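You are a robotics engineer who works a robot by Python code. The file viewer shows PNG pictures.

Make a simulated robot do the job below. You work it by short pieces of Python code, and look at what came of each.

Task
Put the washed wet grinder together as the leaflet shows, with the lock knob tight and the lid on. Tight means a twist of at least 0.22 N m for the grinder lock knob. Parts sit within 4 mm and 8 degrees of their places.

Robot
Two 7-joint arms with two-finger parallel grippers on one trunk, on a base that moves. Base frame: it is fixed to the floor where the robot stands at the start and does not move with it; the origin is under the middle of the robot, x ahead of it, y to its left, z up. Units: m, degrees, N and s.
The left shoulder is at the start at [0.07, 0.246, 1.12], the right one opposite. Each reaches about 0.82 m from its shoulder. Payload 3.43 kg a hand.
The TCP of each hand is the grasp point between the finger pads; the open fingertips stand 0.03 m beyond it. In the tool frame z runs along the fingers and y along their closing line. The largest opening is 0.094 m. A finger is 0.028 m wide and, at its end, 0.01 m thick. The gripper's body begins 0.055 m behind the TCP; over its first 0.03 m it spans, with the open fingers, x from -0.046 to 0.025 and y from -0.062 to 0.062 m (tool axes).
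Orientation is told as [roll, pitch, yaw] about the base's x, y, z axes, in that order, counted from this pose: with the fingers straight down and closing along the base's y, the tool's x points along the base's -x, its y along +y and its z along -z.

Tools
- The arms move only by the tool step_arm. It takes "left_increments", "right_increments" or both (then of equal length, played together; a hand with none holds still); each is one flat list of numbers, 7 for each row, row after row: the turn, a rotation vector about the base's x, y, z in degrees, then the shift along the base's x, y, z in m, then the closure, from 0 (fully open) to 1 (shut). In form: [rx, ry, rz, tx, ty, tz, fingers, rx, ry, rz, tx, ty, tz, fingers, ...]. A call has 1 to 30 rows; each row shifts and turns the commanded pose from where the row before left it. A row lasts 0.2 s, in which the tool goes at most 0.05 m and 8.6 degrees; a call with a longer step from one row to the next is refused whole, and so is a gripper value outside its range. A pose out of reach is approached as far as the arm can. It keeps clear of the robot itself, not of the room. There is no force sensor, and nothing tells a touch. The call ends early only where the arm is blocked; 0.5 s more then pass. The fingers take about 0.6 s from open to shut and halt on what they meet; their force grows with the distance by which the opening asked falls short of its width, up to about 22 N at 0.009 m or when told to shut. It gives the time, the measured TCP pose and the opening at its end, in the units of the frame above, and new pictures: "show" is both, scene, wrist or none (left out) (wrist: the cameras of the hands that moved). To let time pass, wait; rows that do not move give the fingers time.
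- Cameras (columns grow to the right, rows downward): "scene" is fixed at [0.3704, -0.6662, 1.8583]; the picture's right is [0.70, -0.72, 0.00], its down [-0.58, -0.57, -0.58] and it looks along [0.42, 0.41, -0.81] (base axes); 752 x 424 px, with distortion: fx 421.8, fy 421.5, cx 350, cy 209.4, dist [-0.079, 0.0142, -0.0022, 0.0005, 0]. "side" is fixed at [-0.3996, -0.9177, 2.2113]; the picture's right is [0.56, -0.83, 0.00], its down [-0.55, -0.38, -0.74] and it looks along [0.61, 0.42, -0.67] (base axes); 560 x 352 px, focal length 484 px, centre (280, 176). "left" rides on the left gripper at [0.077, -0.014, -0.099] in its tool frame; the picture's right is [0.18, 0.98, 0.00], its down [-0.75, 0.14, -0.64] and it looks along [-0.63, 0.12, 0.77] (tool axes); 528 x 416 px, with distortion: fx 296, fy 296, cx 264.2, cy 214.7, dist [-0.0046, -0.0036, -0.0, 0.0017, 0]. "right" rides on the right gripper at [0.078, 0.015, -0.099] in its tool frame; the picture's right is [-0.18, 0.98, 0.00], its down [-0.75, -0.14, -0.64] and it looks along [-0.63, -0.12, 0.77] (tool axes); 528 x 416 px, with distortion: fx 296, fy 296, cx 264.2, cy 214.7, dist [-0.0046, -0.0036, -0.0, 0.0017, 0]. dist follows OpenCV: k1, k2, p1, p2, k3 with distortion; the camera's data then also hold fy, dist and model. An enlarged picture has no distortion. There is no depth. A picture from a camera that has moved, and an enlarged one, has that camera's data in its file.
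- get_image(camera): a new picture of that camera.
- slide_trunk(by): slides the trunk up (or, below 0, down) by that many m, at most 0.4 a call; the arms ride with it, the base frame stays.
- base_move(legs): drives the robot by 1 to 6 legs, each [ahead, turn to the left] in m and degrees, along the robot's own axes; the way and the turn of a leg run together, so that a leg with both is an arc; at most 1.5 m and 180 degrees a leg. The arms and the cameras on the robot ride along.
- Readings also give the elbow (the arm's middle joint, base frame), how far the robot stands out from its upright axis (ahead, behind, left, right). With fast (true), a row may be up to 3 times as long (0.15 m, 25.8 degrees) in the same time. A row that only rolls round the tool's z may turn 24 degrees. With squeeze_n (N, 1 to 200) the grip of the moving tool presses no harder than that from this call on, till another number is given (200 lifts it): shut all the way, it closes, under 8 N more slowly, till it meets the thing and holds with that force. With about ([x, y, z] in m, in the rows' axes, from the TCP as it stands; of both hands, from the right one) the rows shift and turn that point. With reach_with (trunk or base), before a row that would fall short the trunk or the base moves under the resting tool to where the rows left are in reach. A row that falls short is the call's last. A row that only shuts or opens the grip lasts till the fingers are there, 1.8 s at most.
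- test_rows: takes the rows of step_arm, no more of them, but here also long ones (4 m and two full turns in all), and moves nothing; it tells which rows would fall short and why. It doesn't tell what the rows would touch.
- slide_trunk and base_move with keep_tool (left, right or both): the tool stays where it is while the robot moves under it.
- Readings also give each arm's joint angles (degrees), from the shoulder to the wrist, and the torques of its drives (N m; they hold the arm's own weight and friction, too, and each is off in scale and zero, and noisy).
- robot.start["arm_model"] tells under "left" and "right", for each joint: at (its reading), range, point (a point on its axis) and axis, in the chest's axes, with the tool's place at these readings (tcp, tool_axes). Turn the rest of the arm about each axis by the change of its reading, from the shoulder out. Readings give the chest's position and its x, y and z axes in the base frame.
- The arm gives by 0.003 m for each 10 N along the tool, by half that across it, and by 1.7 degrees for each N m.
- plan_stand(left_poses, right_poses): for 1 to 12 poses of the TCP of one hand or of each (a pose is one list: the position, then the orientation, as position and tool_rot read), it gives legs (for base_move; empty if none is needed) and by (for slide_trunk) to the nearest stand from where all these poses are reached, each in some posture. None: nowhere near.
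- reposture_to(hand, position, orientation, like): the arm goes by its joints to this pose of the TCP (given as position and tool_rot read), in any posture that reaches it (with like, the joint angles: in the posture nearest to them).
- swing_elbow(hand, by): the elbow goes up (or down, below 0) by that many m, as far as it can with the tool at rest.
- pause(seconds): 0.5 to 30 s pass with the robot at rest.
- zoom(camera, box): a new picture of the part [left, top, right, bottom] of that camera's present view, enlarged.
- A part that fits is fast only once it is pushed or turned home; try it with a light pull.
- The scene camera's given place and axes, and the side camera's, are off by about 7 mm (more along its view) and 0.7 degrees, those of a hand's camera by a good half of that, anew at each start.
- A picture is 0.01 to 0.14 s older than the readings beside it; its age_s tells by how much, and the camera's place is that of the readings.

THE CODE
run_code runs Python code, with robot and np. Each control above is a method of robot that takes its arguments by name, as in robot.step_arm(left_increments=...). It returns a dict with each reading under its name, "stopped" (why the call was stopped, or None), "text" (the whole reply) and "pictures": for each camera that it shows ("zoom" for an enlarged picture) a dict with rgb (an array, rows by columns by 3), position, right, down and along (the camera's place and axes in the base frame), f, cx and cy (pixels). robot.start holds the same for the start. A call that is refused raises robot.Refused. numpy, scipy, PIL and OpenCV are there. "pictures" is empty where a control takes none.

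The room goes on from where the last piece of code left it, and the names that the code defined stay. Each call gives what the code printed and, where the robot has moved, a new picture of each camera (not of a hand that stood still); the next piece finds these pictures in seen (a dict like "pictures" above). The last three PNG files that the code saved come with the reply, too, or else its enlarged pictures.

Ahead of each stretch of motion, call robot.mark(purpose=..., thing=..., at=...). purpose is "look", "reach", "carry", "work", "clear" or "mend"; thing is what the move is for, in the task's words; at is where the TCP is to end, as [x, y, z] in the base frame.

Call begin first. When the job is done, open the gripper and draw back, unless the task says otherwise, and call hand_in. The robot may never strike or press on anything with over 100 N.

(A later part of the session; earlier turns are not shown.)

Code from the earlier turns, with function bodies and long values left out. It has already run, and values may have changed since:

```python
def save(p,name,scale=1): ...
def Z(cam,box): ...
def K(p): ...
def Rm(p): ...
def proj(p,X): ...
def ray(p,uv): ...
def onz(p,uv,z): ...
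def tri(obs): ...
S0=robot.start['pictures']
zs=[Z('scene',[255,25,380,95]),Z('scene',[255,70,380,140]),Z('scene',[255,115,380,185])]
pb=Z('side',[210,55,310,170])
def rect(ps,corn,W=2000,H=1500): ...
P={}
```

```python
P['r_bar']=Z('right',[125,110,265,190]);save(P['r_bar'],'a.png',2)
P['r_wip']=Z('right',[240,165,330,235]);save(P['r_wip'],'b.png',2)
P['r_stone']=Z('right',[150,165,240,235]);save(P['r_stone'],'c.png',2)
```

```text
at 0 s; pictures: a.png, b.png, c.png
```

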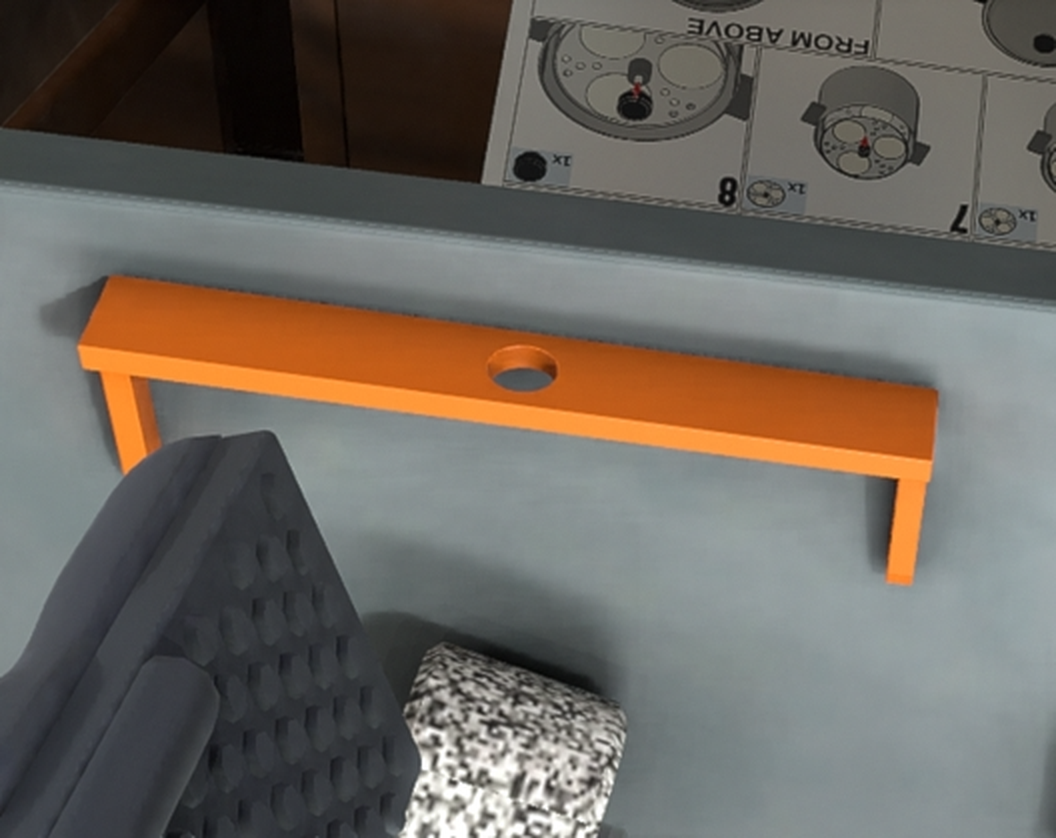

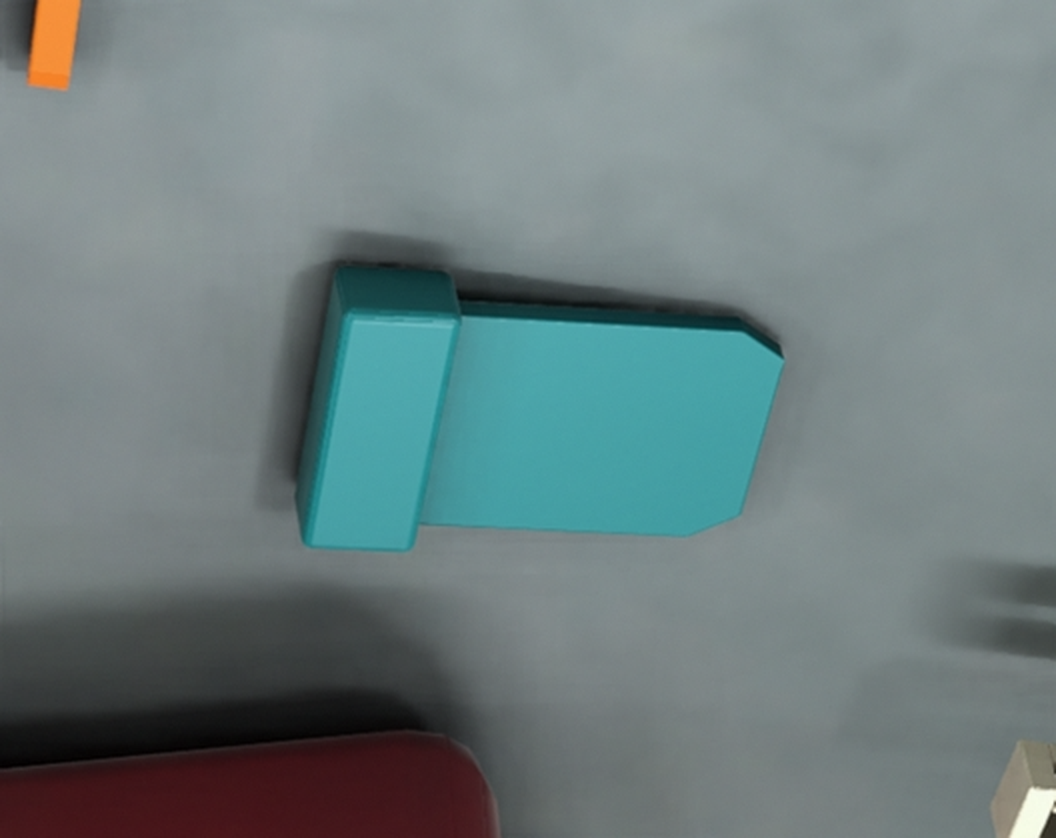

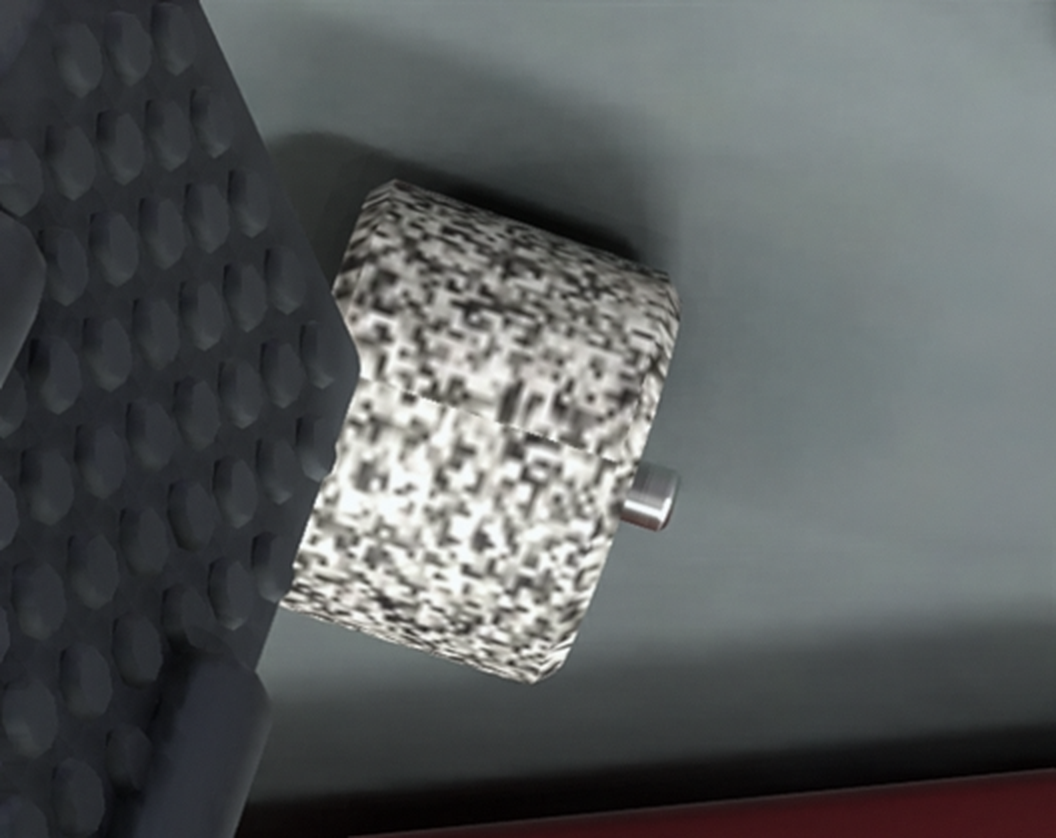

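```python
def o(k,uv,s): return (P[k],(np.array(uv,float)+0.5)/s-0.5)
pts={}
def add(name,*ob):
    pts.setdefault(name,[]).extend(ob)
for n,a,b in [('hA',(525,268),(487,526)),('hB',(649,224),(463,641)),('hC',(696,322),(306,573)),('hD',(568,368),(322,455)),
   ('armP_n',(488,110),(796,656)),('armP_f',(535,94),(783,697)),('armM_n',(706,604),(35,309)),('armM_f',(756,585),(35,360)),
   ('frN',(398,600),(381,119)),('frF',(843,203),(582,752))]:
    add(n,o('s_holder',a,1.6),o('l_holder',b,2))
add('w1a',o('s_wip',(199,66),1.6),o('l_wip',(853,520),2))
add('w1b',o('s_wip',(284,32),1.6),o('l_wip',(806,728),2))
add('w1c',o('s_wip',(302,40),1.6),o('l_wip',(742,735),2))
add('w2a',o('s_wip',(640,444),1.6),o('r_wip',(783,359),2))
add('w2b',o('s_wip',(728,405),1.6),o('r_wip',(741,515),2))
add('w2c',o('s_wip',(748,414),1.6),o('r_wip',(689,536),2))
add('b1',o('s_bar',(280,90),1.6),o('r_bar',(933,461),2))
add('b2',o('s_bar',(482,598),1.6),o('r_bar',(79,346),2))
add('b3',o('s_bar',(276,121),1.6),o('r_bar',(938,391),2))
add('b4',o('s_bar',(476,622),1.6),o('r_bar',(108,277),2))
add('knobtop',o('s_knob',(782,188),1.6),o('l_stone',(276,711),2))
add('st1pin',o('s_knob',(355,335),1.6),o('l_stone',(683,215),2))
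for n,ob in pts.items(): print(n,*tri(ob))
sc=S0['scene']
print(onz(sc,[[183,131],[308,423],[511,325],[275,98]],0.84))
P['d_base']=Z('side',[270,125,420,270]);save(P['d_base'],'a.png',2)
P['d_shaft']=Z('side',[295,170,388,229]);save(P['d_shaft'],'b.png',2)
P['d_drum']=Z('side',[265,128,365,192]);save(P['d_drum'],'c.png',2)
```

```text
hA [ 0.7239 -0.0445  0.8682] [0.01051495043488962, 0.010514950434889453]
hB [ 0.7609 -0.0587  0.8693] [0.011440004601115546, 0.011440004601115423]
hC [ 0.7465 -0.0965  0.8702] [0.010947034020757373, 0.010947034020757125]
hD [ 0.7093 -0.0824  0.8702] [0.010700858915426933, 0.010700858915427047]
armP_n [0.7634 0.0256 0.8452] [0.011349097930865913, 0.011349097930865729]
armP_f [0.7782 0.0201 0.8456] [0.01184398982288897, 0.011843989822888975]
armM_n [ 0.6917 -0.1607  0.8488] [0.010912026535304932, 0.010912026535304578]
armM_f [ 0.7062 -0.166   0.8487] [0.011161046696532874, 0.01116104669653283]
frN [ 0.638  -0.078   0.8145] [0.009873085267729589, 0.009873085267729695]
frF [ 0.8317 -0.0625  0.8151] [0.012853897805700305, 0.012853897805700416]
w1a [0.6147 0.0426 0.805 ] [0.0091899870854098, 0.009189987085410013]
w1b [0.6457 0.0328 0.8051] [0.009381928399696714, 0.009381928399696754]
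w1c [0.6477 0.0239 0.8072] [0.009453580702576188, 0.009453580702576026]
w2a [ 0.6185 -0.1914  0.8169] [0.0040283742140082195, 0.004028374214008284]
w2b [ 0.649  -0.2014  0.8168] [0.004332352374193569, 0.004332352374193577]
w2c [ 0.6507 -0.21    0.8186] [0.0038869222475554984, 0.0038869222475555352]
b1 [ 0.509  -0.2764  0.8357] [0.0024424698633654265, 0.002442469863365422]
b2 [ 0.4496 -0.4422  0.8406] [0.0011437708288777465, 0.0011437708288778812]
b3 [ 0.5043 -0.2751  0.8129] [0.0023736317038232113, 0.002373631703822896]
b4 [ 0.4451 -0.4411  0.8181] [0.0007892822868623378, 0.0007892822868623927]
knobtop [1.005  0.411  0.8307] [0.015548357166121794, 0.015548357166121853]
st1pin [0.8393 0.4559 0.8321] [0.013636082788559361, 0.013636082788559361]
[[ 0.7236  0.4907  0.84  ]
 [ 0.4084 -0.4988  0.84  ]
 [ 0.9169 -0.6989  0.84  ]
 [ 1.0578  0.3919  0.84  ]]
at 0 s; pictures: a.png, b.png, c.png
```

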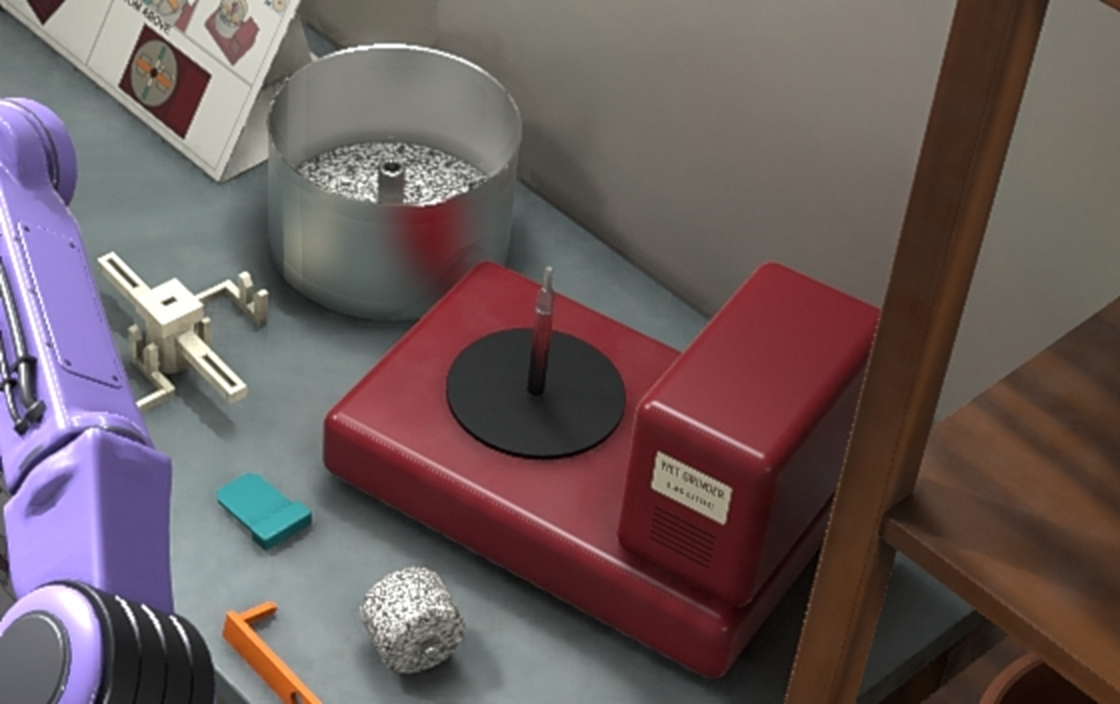

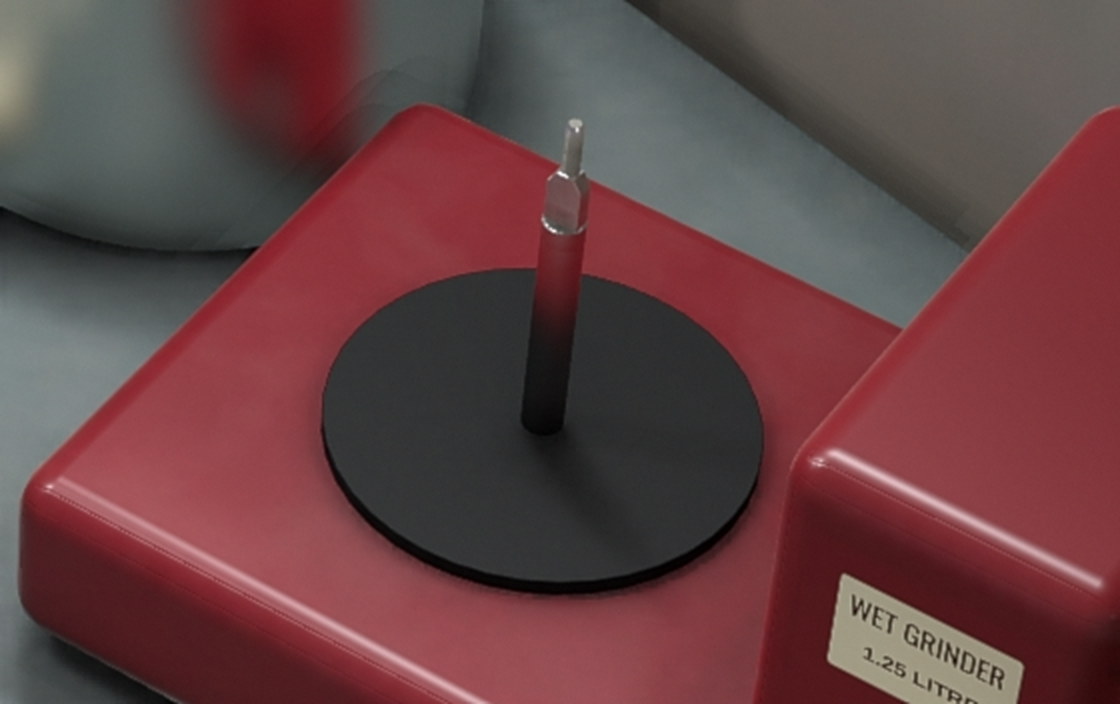

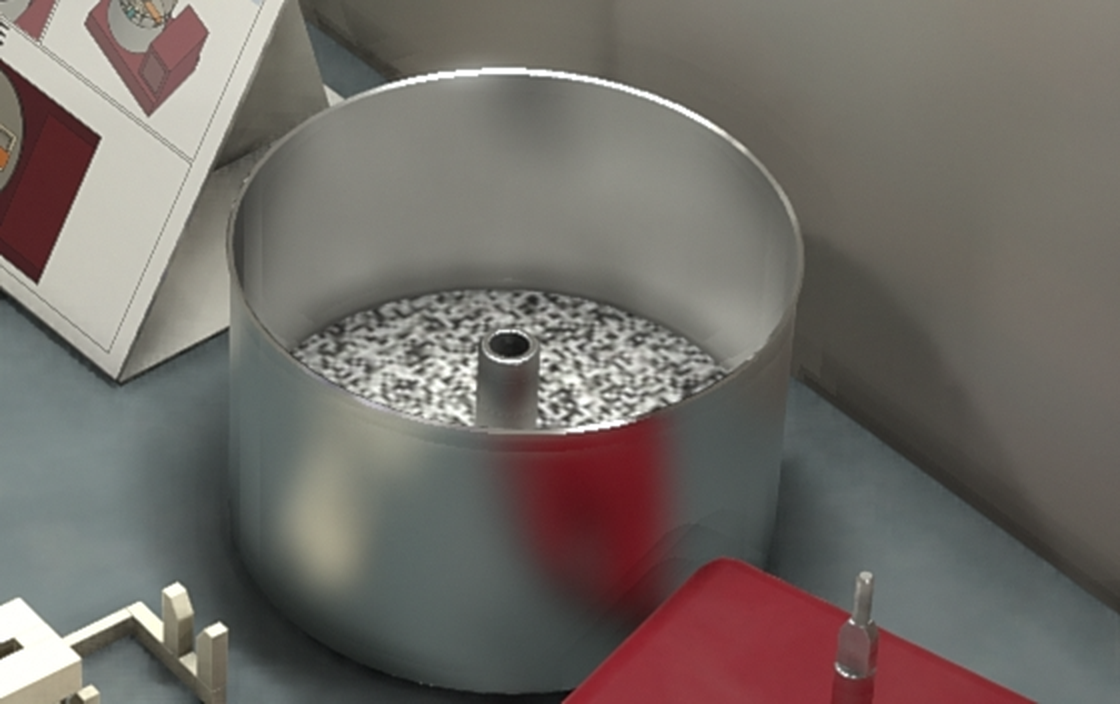

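```python
P['d_holder']=Z('side',[228,172,321,240]);save(P['d_holder'],'a.png',2)
P['d_bar']=Z('side',[255,238,348,326]);save(P['d_bar'],'b.png',2)
P['d_knob']=Z('side',[135,90,235,155]);save(P['d_knob'],'c.png',2)
```

```text
at 0 s; pictures: a.png, b.png, c.png
```

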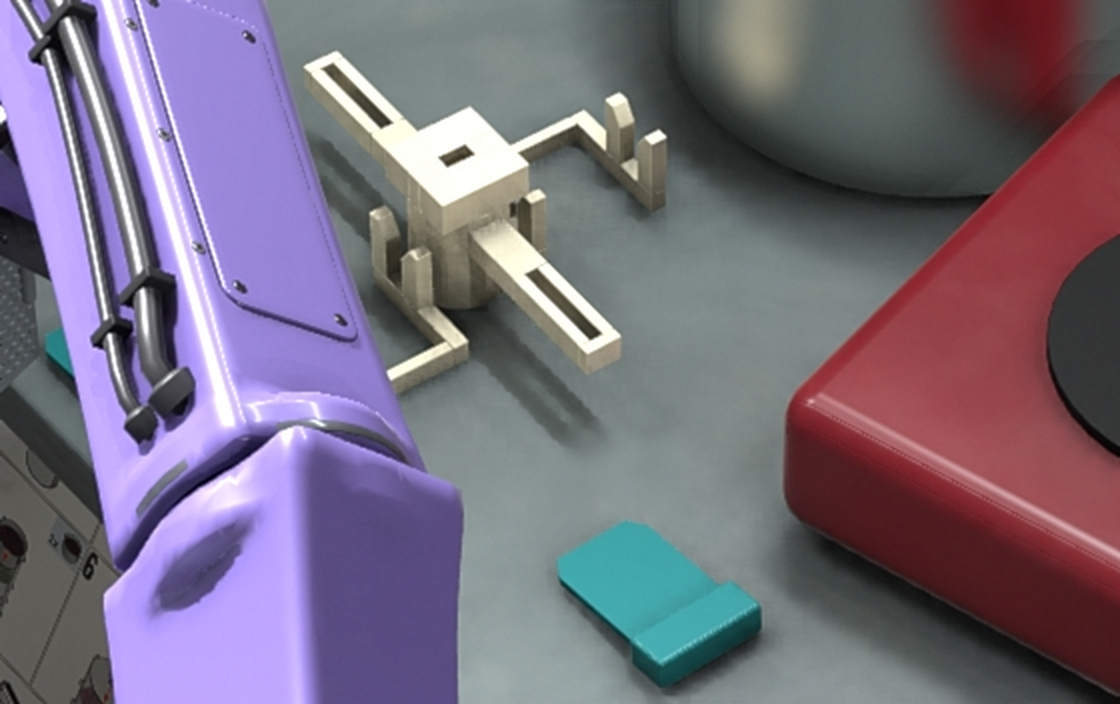

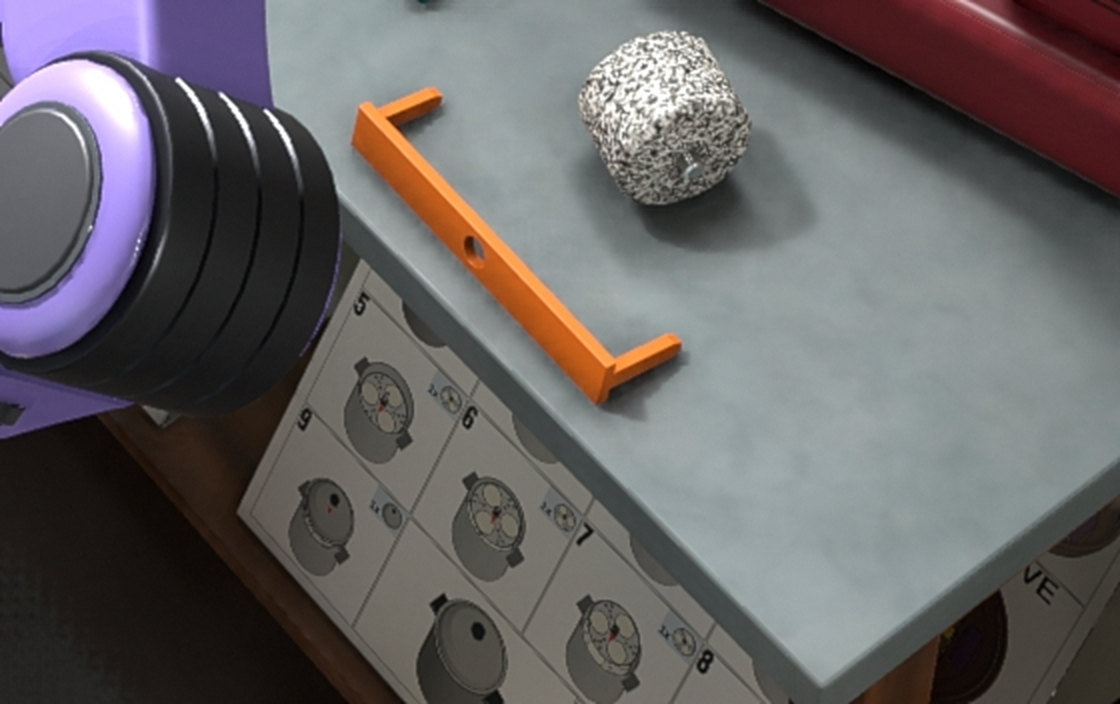

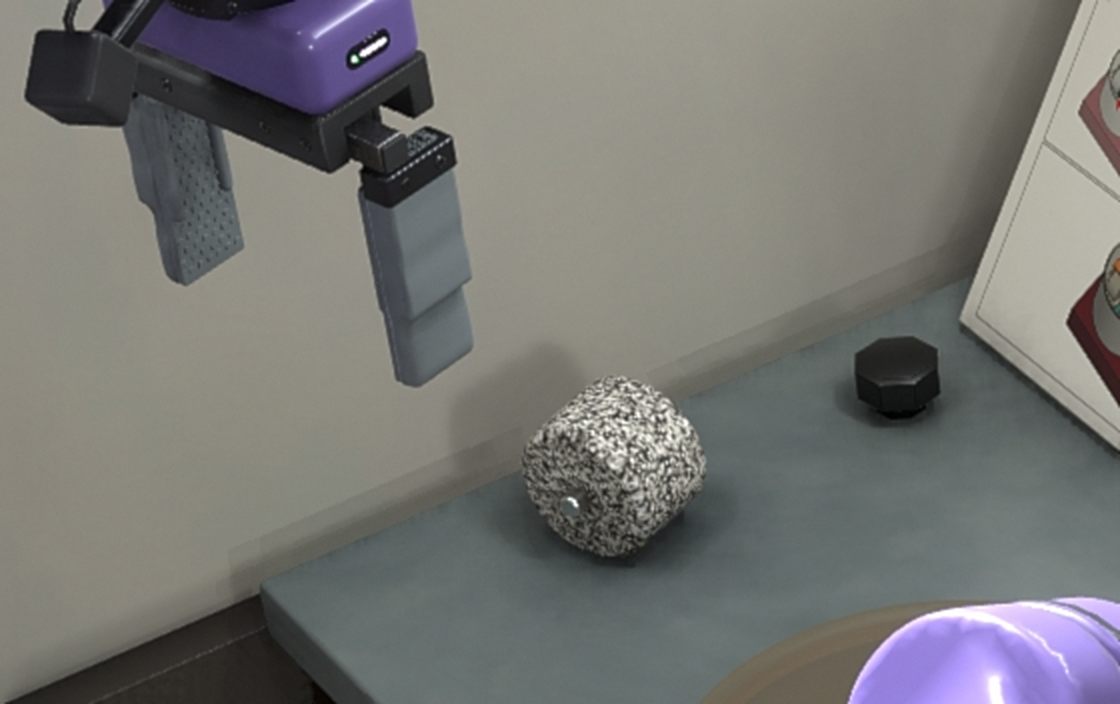

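```python
P['s_lg']=Z('scene',[60,65,185,140]);save(P['s_lg'],'a.png',1.6)
P['s_rg']=Z('scene',[120,265,245,340]);save(P['s_rg'],'b.png',1.6)
P['s_lid']=Z('scene',[175,122,310,200]);save(P['s_lid'],'c.png',1.6)
```

```text
at 0 s; pictures: a.png, b.png, c.png
```

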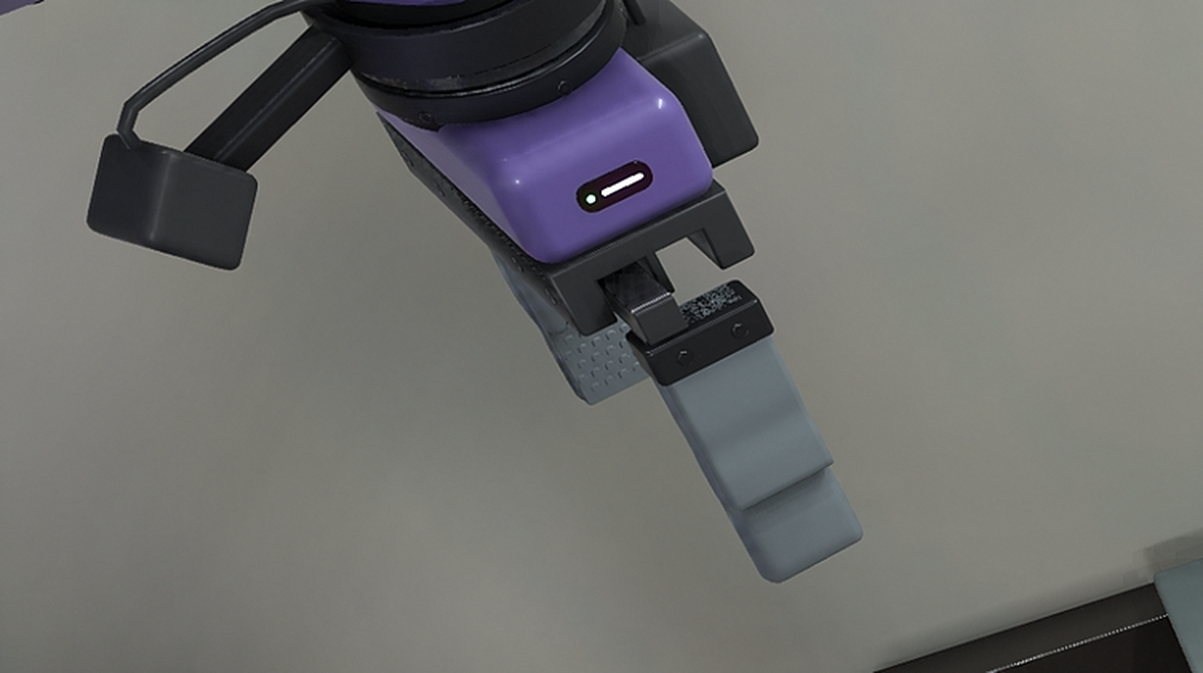

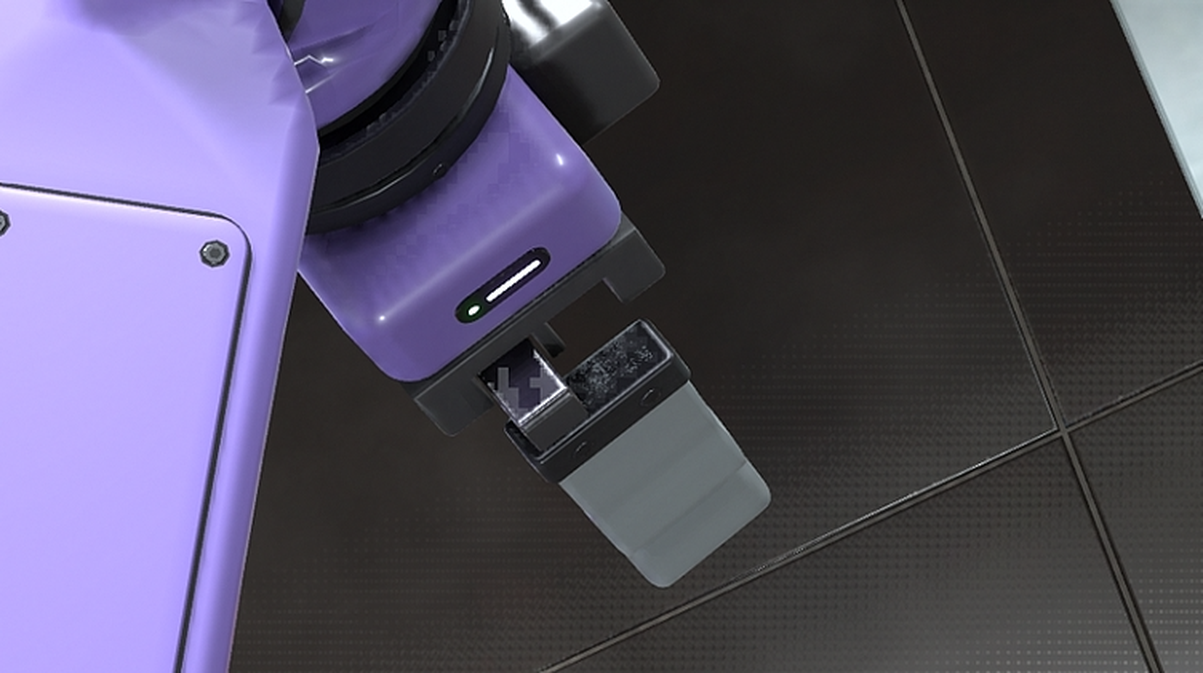

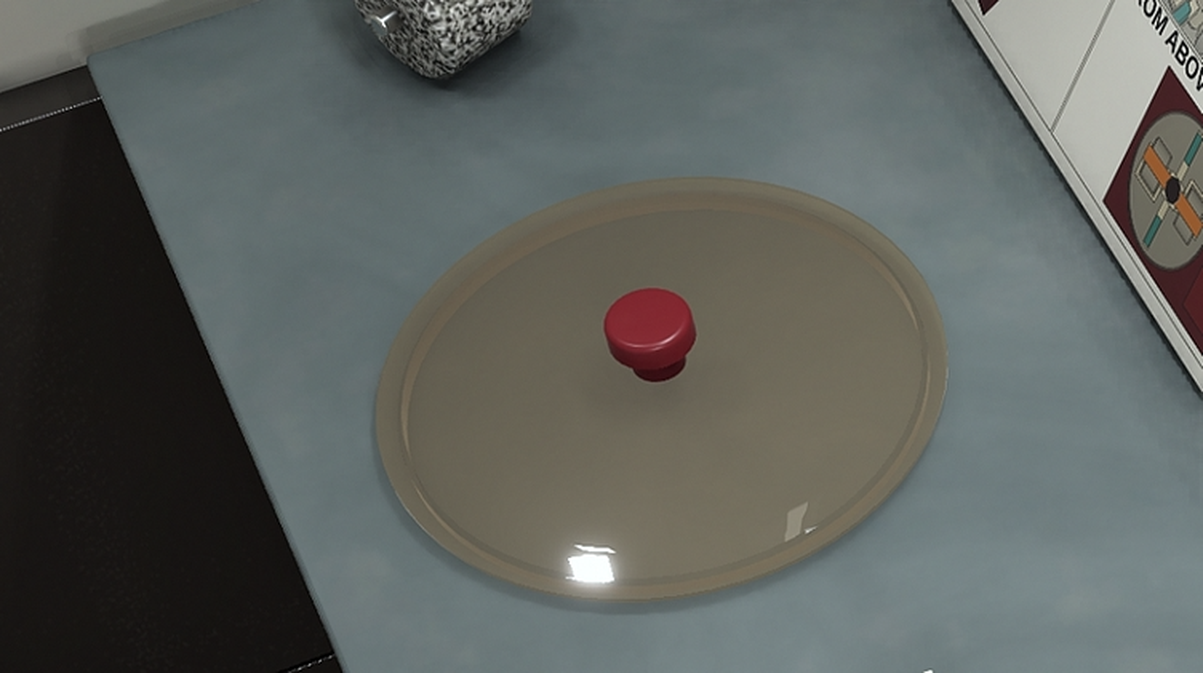

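```python
P['l_lid']=Z('left',[135,110,410,310]);save(P['l_lid'],'a.png',2)
P['r_hold']=Z('right',[300,100,528,330]);save(P['r_hold'],'b.png',2)
P['r_corn']=Z('right',[15,80,195,200]);save(P['r_corn'],'c.png',2)
```

```text
at 0 s; pictures: a.png, b.png, c.png
```

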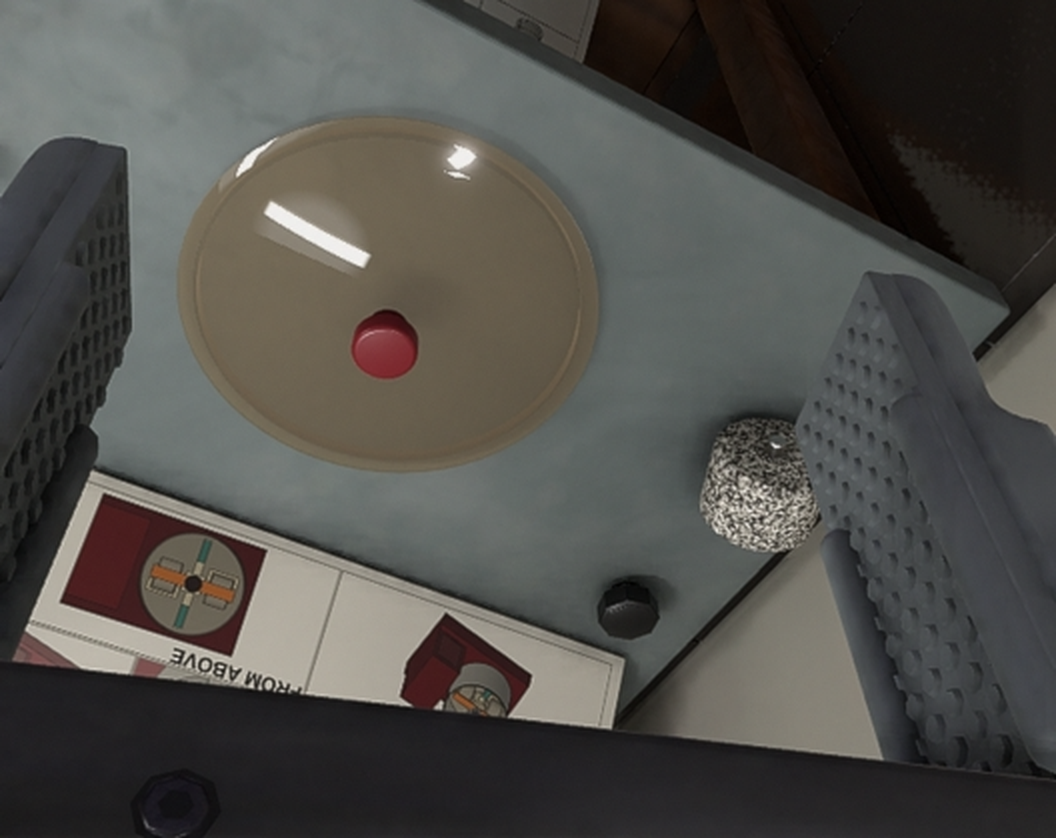

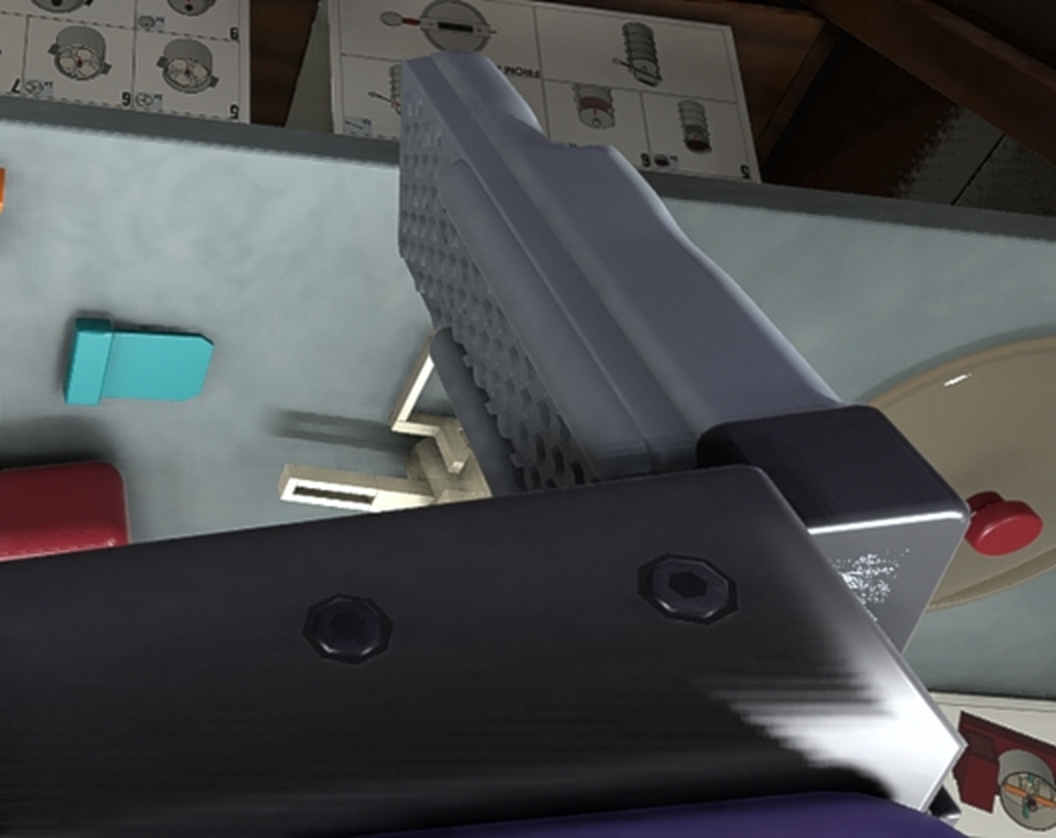

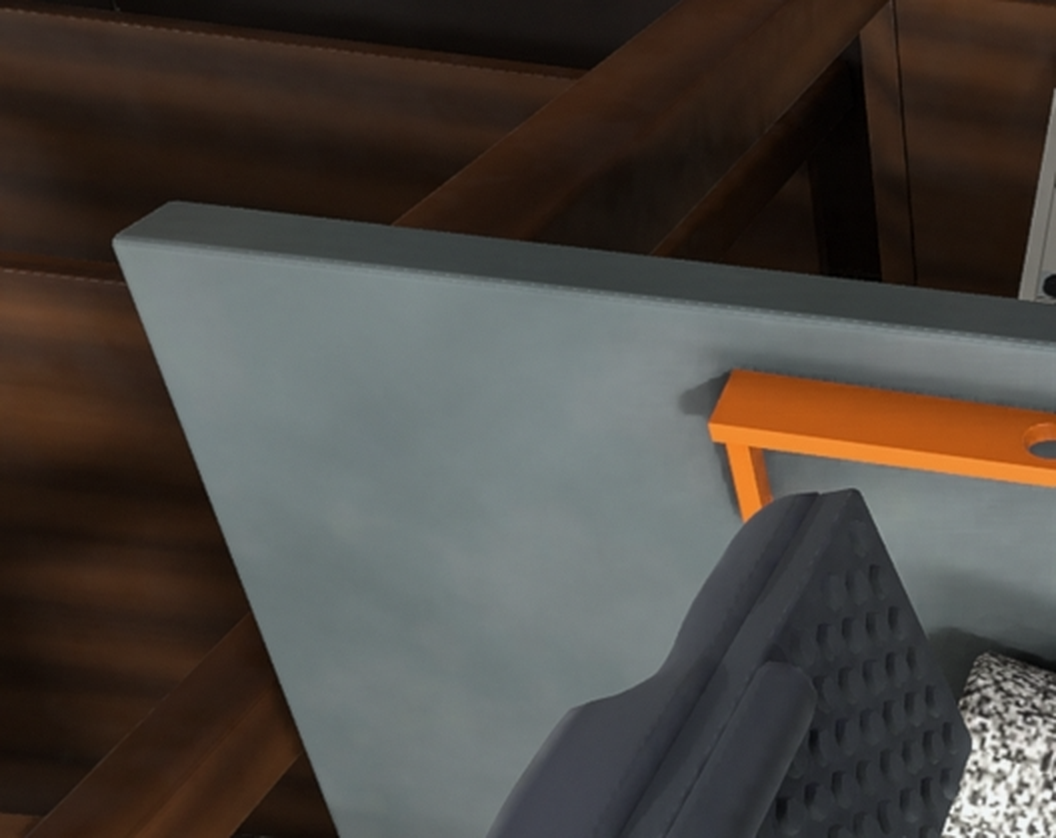

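```python
from scipy.spatial.transform import Rotation as Rot
from scipy.optimize import least_squares
R0=np.diag([-1.,1,-1])
def Rtool(rpy): return Rot.from_euler('xyz',rpy,degrees=True).as_matrix()@R0
def rpy_of(R): return Rot.from_matrix(R@R0).as_euler('xyz',degrees=True)
def pose(r,h): return np.array(r[h+'_position'],float),Rtool(r[h+'_tool_rot'])
CAMN={'s':'scene','d':'side','l':'left','r':'right'}
for k,p in P.items():
    p['cam']=CAMN[k[0]]; p['poses']={h:pose(robot.start,h) for h in('left','right')}
for i,p in enumerate(zs): p['cam']='scene';P[f's_leaf{i}']=p
pb['cam']='side';P['d_leaf']=pb
for c in S0:
    S0[c]['cam']=c;S0[c]['poses']={h:pose(robot.start,h) for h in('left','right')};P[c+'0']=S0[c]
for n,uv in [('hA',(386,151)),('hB',(470,107)),('hC',(528,162)),('hD',(442,207)),('armP_n',(305,68)),('armP_f',(335,52)),('armM_n',(587,355)),('armM_f',(620,338)),('frF',(583,110)),('w2a',(560,558)),('w2b',(626,521)),('w2c',(644,526))]: add(n,o('d_holder',uv,2))
for n,uv in [('b1',(359,106)),('b2',(606,367)),('b3',(351,145)),('b4',(599,405))]: add(n,o('d_bar',uv,2))
add('knobtop',o('d_knob',(896,358),2));add('st1pin',o('d_knob',(570,506),2))
add('tabL',o('d_knob',(261,587),2),o('s_knob',(36,369),1.6),o('l_lid',(1009,311),2))
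add('tabR',o('d_bar',(821,686),2),o('r_corn',(113,242),2))
add('lidk',o('s_lid',(649,317),1.6),o('l_lid',(385,353),2),o('r_hold',(1006,529),2))
add('armM_n',o('r_hold',(287,478),2));add('armM_f',o('r_hold',(280,499),2))
add('leafBL',o('s_leaf1',(158,308),1.5),o('d_knob',(960,321),2),o('l_stone',(267,812),2))
add('leafTL',o('s_leaf0',(431,61),1.5),o('d_leaf',(231,23),1))
add('leafTR',o('s_leaf1',(961,290),1.5),o('d_leaf',(407,141),1))
add('faA',o('s_leaf2',(412,268),1.5),o('l_lid',(267,548),2))
add('faB',o('s_leaf2',(525,443),1.5),o('l_lid',(104,494),2),o('d_drum',(40,283),2),o('r_hold',(961,711),2))
add('faC',o('s_leaf2',(600,300),1.5),o('l_lid',(61,603),2),o('d_drum',(101,137),2))
add('shafttop',o('s_base',(637,134),1.6),o('d_shaft',(575,123),2))
add('tubetop',o('s_drum',(578,311),1.6),o('d_drum',(510,345),2))
add('st2pin',o('s_bar',(685,296),1.6),o('d_bar',(691,171),2))
add('barhole',o('d_bar',(473,251),2),o('r_bar',(522,368),2),o('s_bar',(372,345),1.6))
# tool-frame points: (hand, nominal, sigma, observations)
tpts={'LPn':('left',[.014,.047,.03],.0008,[o('l_lid',(866,272),2),o('d_knob',(186,285),2),o('s_lg',(591,404),1.6)]),
'LPf':('left',[-.014,.047,.03],.0008,[o('l_lid',(797,430),2),o('d_knob',(243,247),2)]),
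'LMn':('left',[.014,-.047,.03],.0008,[o('l_lid',(126,149),2)]),
'LMf':('left',[-.014,-.047,.03],.0008,[o('l_lid',(131,331),2)]),
'RPn':('right',[.014,.047,.03],.0008,[o('r_hold',(404,62),2)]),
'RPf':('right',[-.014,.047,.03],.0008,[o('r_hold',(399,250),2)]),
'RMn':('right',[.014,-.047,.03],.0008,[o('r_corn',(858,489),2)]),
'RMf':('right',[-.014,-.047,.03],.0008,[o('r_corn',(972,745),2)]),
}
CAL={c:np.zeros(6) for c in ('scene','side','left','right')}
def cor(p,cal=None):
    c=(cal or CAL)[p['cam']];R=Rm(p)
    u,_,vt=np.linalg.svd(R);R=u@vt
    Rn=Rot.from_rotvec(c[:3]).as_matrix()@R
    q=dict(p);q['right'],q['down'],q['along']=Rn;q['position']=np.array(p['position'])+R.T@c[3:]
    return q
samez=[['hA','hB','hC','hD'],['armP_n','armP_f','armM_n','armM_f'],['frN','frF'],['tabL','tabR'],['w1a','w1b','w2a','w2b'],['b1','b2'],['b3','b4'],['leafTL','leafTR'],['faA','faB'],['st1pin','st2pin']]
def BA(verbose=True):
    cams=list(CAL);names=list(pts);tn=list(tpts)
    x0=np.concatenate([CAL[c] for c in cams]+[tri([(cor(p),uv) for p,uv in pts[n]])[0] for n in names]+[tpts[n][1] for n in tn])
    def un(x):
        cal={c:x[6*i:6*i+6] for i,c in enumerate(cams)};k=24
        X={n:x[k+3*i:k+3*i+3] for i,n in enumerate(names)};k+=3*len(names)
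        T={n:x[k+3*i:k+3*i+3] for i,n in enumerate(tn)};return cal,X,T
    def res(x,rep=False):
        cal,X,T=un(x);r=[];cache={}
        def cp(p):
            if id(p) not in cache: cache[id(p)]=cor(p,cal)
            return cache[id(p)]
        for c in cams:
            sr,st=(0.7,0.007) if c in('scene','side') else (0.4,0.0035)
            r+=list(cal[c][:3]/np.radians(sr))+list(cal[c][3:]/st)
        def ob(n,W,p,uv):
            q=cp(p);d=np.linalg.norm(W-q['position']);sg=np.hypot(0.8,p.get('sig',0.0003)*q['f']/d)
            e=(proj(q,W)[0]-uv)
            if rep and np.linalg.norm(e/sg)>2: print(n,p['cam'],e,'mm',e*d/q['f']*1000)
            return list(e/sg)
        for n in names:
            for p,uv in pts[n]: r+=ob(n,X[n],p,uv)
        for n in tn:
            h,nom,sg,obs=tpts[n];r+=list((T[n]-nom)/sg)
            for p,uv in obs:
                t,R=p['poses'][h];r+=ob(n,t+R@T[n],p,uv)
        for g in samez:
            z=np.array([X[n][2] for n in g if n in X]);r+=list((z-z.mean())/0.0003)
        return np.array(r)
    s=least_squares(res,x0,loss='soft_l1',f_scale=2,x_scale=0.01)
    cal,X,T=un(s.x);CAL.update(cal);res(s.x,True)
    cov=np.linalg.inv(s.jac.T@s.jac);sd=np.sqrt(np.diag(cov));_,SX,_=un(sd)
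    if verbose:
        print('cost',s.cost,len(s.fun))
        for c in cams: print(c,np.degrees(CAL[c][:3]),CAL[c][3:]*1000)
    return X,T,SX
X,T,SX=BA()
for n in X: print(n,X[n],SX[n]*1000)
print(T)
```

```text
lidk scene [0.6    1.9515] mm [0.3834 1.247 ]
lidk right [1.1383 2.2665] mm [1.6803 3.3457]
faB right [-153.9163  -10.6631] mm [-242.8239  -16.8225]
cost 433.8779699349324 290
scene [-0.6039 -0.2373  0.4532] [ -3.5294  -6.2163 -18.6401]
side [-0.1908  0.0056 -0.4425] [-3.5887 -1.0712  7.2327]
left [-0.2783  0.1732 -0.1597] [-1.1291 -3.8844 -2.4389]
right [ 0.0156 -0.2097 -0.2263] [2.0077 4.7424 3.6411]
hA [ 0.7204 -0.0406  0.8817] [1.5676 1.0035 1.7925]
hB [ 0.7577 -0.0547  0.8819] [1.6695 1.0373 1.8016]
hC [ 0.7437 -0.0922  0.882 ] [1.6759 1.0532 1.812 ]
hD [ 0.7063 -0.078   0.882 ] [1.5662 1.0067 1.7951]
armP_n [0.7595 0.0285 0.8596] [1.668  1.0586 1.8657]
armP_f [0.7742 0.0233 0.8597] [1.7157 1.0776 1.8702]
armM_n [ 0.6895 -0.1562  0.8596] [1.6771 1.0888 1.8977]
armM_f [ 0.704  -0.1615  0.8596] [1.7156 1.1001 1.9041]
frN [ 0.6354 -0.0735  0.8279] [1.542  1.0225 1.9705]
frF [ 0.8287 -0.0591  0.8278] [2.0004 1.1812 2.0002]
w1a [0.6115 0.0456 0.822 ] [1.4146 0.9409 1.8371]
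w1b [0.642  0.0358 0.8219] [1.4793 0.9649 1.8395]
w1c [0.6441 0.0271 0.8236] [1.4872 0.9675 1.8809]
w2a [ 0.6257 -0.1858  0.8219] [1.6906 1.0377 1.8659]
w2b [ 0.6562 -0.1956  0.8218] [1.7925 1.0705 1.8673]
w2c [ 0.6581 -0.204   0.8229] [1.8496 1.1133 2.1786]
b1 [ 0.5147 -0.2714  0.842 ] [1.6007 1.1381 1.939 ]
b2 [ 0.4563 -0.4377  0.842 ] [1.7836 1.6334 1.9208]
b3 [ 0.5101 -0.27    0.8191] [1.6314 1.173  2.0164]
b4 [ 0.4521 -0.4369  0.8191] [1.8206 1.6531 1.9972]
knobtop [1.0011 0.4105 0.8448] [2.628  2.2466 2.224 ]
st1pin [0.8318 0.45   0.8527] [2.1132 2.1622 2.0554]
tabL [0.7496 0.5589 0.8173] [2.0704 2.6198 1.9359]
tabR [ 0.3894 -0.581   0.8173] [2.0811 2.1543 1.9031]
lidk [0.8074 0.2315 0.859 ] [1.877  1.5562 2.208 ]
leafBL [1.0607 0.4254 0.8242] [2.9114 2.4586 2.394 ]
leafTL [1.2057 0.3826 1.0818] [4.68   4.9745 3.8295]
leafTR [ 1.08   -0.0194  1.0817] [3.9182 3.1416 3.8331]
faA [0.9881 0.1764 0.8342] [2.4125 1.7049 2.2145]
faB [0.9583 0.0789 0.8344] [2.2866 1.4906 2.2071]
faC [0.9909 0.0691 0.8924] [2.2958 1.4923 2.1729]
shafttop [ 0.7956 -0.3727  1.0258] [2.5106 1.6525 2.8265]
tubetop [ 0.9596 -0.1414  0.9029] [3.3679 2.2108 3.7841]
st2pin [ 0.5599 -0.4186  0.8526] [1.9008 1.6073 2.0772]
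barhole [ 0.4828 -0.3536  0.8315] [1.7068 1.3671 2.0763]
{'LPn': array([0.0134, 0.0472, 0.0303]), 'LPf': array([-0.0136,  0.0476,  0.0301]), 'LMn': array([ 0.0139, -0.0473,  0.0299]), 'LMf': array([-0.0135, -0.0474,  0.0302]), 'RPn': array([0.0136, 0.0473, 0.0298]), 'RPf': array([-0.014 ,  0.0472,  0.03  ]), 'RMn': array([ 0.0138, -0.0472,  0.0298]), 'RMf': array([-0.0135, -0.0475,  0.0301])}
at 0 s; pictures: none, as the robot has not moved
```

```python
pts['faB']=[ob for ob in pts['faB'] if ob[0]['cam']!='right']
pts['lidk']=[ob for ob in pts['lidk'] if ob[0]['cam']!='right']
X,T,SX=BA()
for n in X: print(n,X[n],SX[n]*1000)
def OZ(k,uv,s,z): p,u=o(k,uv,s);return onz(cor(p),u,z)[0]
def TR(*obs): return tri([(cor(p),u) for p,u in obs])
def zon(k,uv,s,xy):
    p,u=o(k,uv,s);q=cor(p);v=ray(q,u)[0];O=q['position'];t=(np.array(xy[:2])-O[:2])@v[:2]/(v[:2]@v[:2]);return O+t*v
def fitcirc(obs,x0,fix={}):
    def f(x):
        x=x.copy()
        for i,v in fix.items(): x[i]=v
        r=[]
        for k,uvs,s in obs:
            for uv in uvs:
                W=OZ(k,uv,s,x[2]);r.append(np.hypot(*(W[:2]-x[:2]))-x[3])
        return np.array(r)
    s=least_squares(f,np.array(x0,float));x=s.x
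    for i,v in fix.items(): x[i]=v
    return x,np.abs(s.fun).max()
rim=[('s_drum',[(319,245),(580,44),(847,258),(580,450),(400,95),(780,110),(420,402),(760,394)],1.6),('d_drum',[(227,243),(510,68),(804,262),(530,434),(320,112),(720,128),(330,382),(700,395)],2)]
print('rim',fitcirc(rim,[.96,-.14,.94,.1]))
tt=X['tubetop']
print('rim fixed xy',fitcirc(rim,[.96,-.14,.94,.1],{0:tt[0],1:tt[1]}))
print('tube r',fitcirc([('s_drum',[(552,311),(605,313),(578,292),(578,332)],1.6)],[*tt,.01],{2:tt[2]}),fitcirc([('s_drum',[(560,311),(598,313),(578,296),(578,327)],1.6)],[*tt,.01],{2:tt[2]}))
print('tube foot',zon('s_drum',(575,399),1.6,tt))
st=X['shafttop']
print('shaft',[zon('s_base',u,1.6,st) for u in [(632,180),(624,220),(601,382)]])
print('shaft',[zon('d_shaft',u,2,st) for u in [(570,175),(564,222),(543,422)]])
print('disc',fitcirc([('s_base',[(345,378),(590,159),(857,395),(605,615),(430,209),(780,228)],1.6),('d_shaft',[(322,410),(530,268),(764,432),(555,582)],2)],[.8,-.37,.9,.07]))
zt=X['tabL'][2]
print('lid',fitcirc([('s_lid',[(375,420),(690,177),(948,370),(620,601)],1.6),('l_lid',[(178,290),(385,117),(599,298),(395,472)],2)],[.8,.23,.83,.1]))
print('base corners',TR(o('s_base',(30,355),1.6),o('d_shaft',(48,487),2)))
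for uv in [(320,270),(382,222),(417,365)]: print(OZ('scene0',uv,1,.885))
print('housing',TR(o('scene0',(399,311),1),o('d_base',(648,405),2)),TR(o('scene0',(434,342),1),o('d_base',(767,462),2)),TR(o('scene0',(456,258),1),o('d_base',(772,266),2)))
```

```text
cost 33.33061565245814 286
scene [-0.5758 -0.1526  0.5593] [ -2.0129  -8.1176 -17.2381]
side [-0.1685  0.0828 -0.3336] [-1.209  -2.9503  9.6576]
left [-0.2777  0.1471 -0.0464] [-1.2084 -3.7724 -2.3608]
right [ 0.2594 -0.2913 -0.004 ] [1.9123 3.906  3.748 ]
hA [ 0.7208 -0.0403  0.8826] [1.6111 1.1539 1.8573]
hB [ 0.7581 -0.0543  0.8828] [1.7235 1.1914 1.8655]
hC [ 0.7442 -0.0918  0.8829] [1.7264 1.2406 1.8753]
hD [ 0.7068 -0.0776  0.8829] [1.6064 1.1914 1.8595]
armP_n [0.7596 0.0289 0.8606] [1.7191 1.147  1.9378]
armP_f [0.7743 0.0236 0.8606] [1.7707 1.1657 1.9418]
armM_n [ 0.6902 -0.1558  0.8606] [1.7119 1.3449 1.9689]
armM_f [ 0.7047 -0.161   0.8606] [1.7539 1.3635 1.9753]
frN [ 0.636  -0.0733  0.8289] [1.5669 1.2088 2.049 ]
frF [ 0.829  -0.0586  0.8289] [2.0712 1.3178 2.076 ]
w1a [0.6119 0.0456 0.8229] [1.4356 1.0362 1.9255]
w1b [0.6423 0.0359 0.8229] [1.5046 1.0631 1.9271]
w1c [0.6444 0.0272 0.8245] [1.5133 1.0741 1.9704]
w2a [ 0.6266 -0.1855  0.8229] [1.7146 1.3804 1.9507]
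w2b [ 0.6571 -0.1952  0.8228] [1.8204 1.4202 1.9518]
w2c [ 0.659  -0.2036  0.824 ] [1.8698 1.4668 2.2417]
b1 [ 0.5157 -0.2713  0.8432] [1.6174 1.4548 2.0556]
b2 [ 0.458  -0.4376  0.8433] [1.7956 2.063  2.0374]
b3 [ 0.5111 -0.27    0.8204] [1.6468 1.4992 2.1289]
b4 [ 0.4538 -0.4368  0.8204] [1.8326 2.0862 2.1102]
knobtop [0.9998 0.4106 0.8458] [2.6875 2.2354 2.2674]
st1pin [0.8307 0.4496 0.8537] [2.14   2.1584 2.0977]
tabL [0.7483 0.5579 0.8186] [2.0751 2.6246 1.9822]
tabR [ 0.3917 -0.5808  0.8186] [2.1151 2.6779 1.9498]
lidk [0.8065 0.2311 0.8621] [1.8779 1.4869 2.1118]
leafBL [1.0592 0.4255 0.8252] [2.9774 2.4452 2.4375]
leafTL [1.2045 0.3834 1.0822] [4.7153 4.9371 3.8108]
leafTR [ 1.08   -0.0181  1.0821] [3.9604 3.1776 3.8146]
faA [0.9879 0.1772 0.8346] [2.4989 1.6984 2.2709]
faB [0.9582 0.0795 0.8347] [2.381  1.519  2.2647]
faC [0.9906 0.0698 0.8933] [2.4028 1.5242 2.2162]
shafttop [ 0.7966 -0.3718  1.0267] [2.5624 1.9789 2.8302]
tubetop [ 0.9597 -0.1405  0.904 ] [3.4215 2.3225 3.7878]
st2pin [ 0.5614 -0.4182  0.8536] [1.9149 2.0376 2.1203]
barhole [ 0.4841 -0.3535  0.8328] [1.7218 1.7375 2.2024]
rim (array([ 0.9603, -0.1405,  0.9532,  0.108 ]), np.float64(0.001929420051718464))
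rim fixed xy (array([ 0.9597, -0.1405,  0.9536,  0.108 ]), np.float64(0.0017158107320800753))
tube r (array([ 0.9596, -0.1406,  0.904 ,  0.011 ]), np.float64(0.00016178046974635145)) (array([ 0.9599, -0.1405,  0.904 ,  0.0082]), np.float64(0.0002111395307616594))
tube foot [ 0.9599 -0.1407  0.8435]
shaft [array([ 0.7968, -0.3721,  1.0046]), array([ 0.7966, -0.3717,  0.9843]), array([ 0.7968, -0.372 ,  0.8959])]
shaft [array([ 0.7968, -0.3721,  1.0051]), array([ 0.7967, -0.3719,  0.9853]), array([ 0.7968, -0.3722,  0.8979])]
disc (array([ 0.7965, -0.3721,  0.8988,  0.0698]), np.float64(0.0005327621706505414))
lid (array([0.8058, 0.231 , 0.8278, 0.1108]), np.float64(0.0003357232355070683))
base corners (array([ 0.6956, -0.2508,  0.8854]), [5.684060389056527e-05, 5.684060389062186e-05])
[ 0.6892 -0.2475  0.885 ]
[ 0.919 -0.26   0.885]
[ 0.6777 -0.589   0.885 ]
housing (array([ 0.6841, -0.5057,  1.0549]), [0.0011005703017949826, 0.0011005703017947497]) (array([ 0.6839, -0.5965,  1.0519]), [0.0008396620746317178, 0.0008396620746317677]) (array([ 0.8809, -0.5105,  1.0361]), [0.0006932715200030461, 0.000693271520002918])
at 0 s; pictures: none, as the robot has not moved
```

```python
P['s_rb']=Z('scene',[90,320,330,424]);save(P['s_rb'],'a.png',1.6)
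P['d_rb']=Z('side',[0,130,360,352]);save(P['d_rb'],'b.png',2)
P['r_under']=Z('right',[110,0,528,170]);save(P['r_under'],'c.png',2.5)
```

```text
at 0 s; pictures: a.png, b.png, c.png
```

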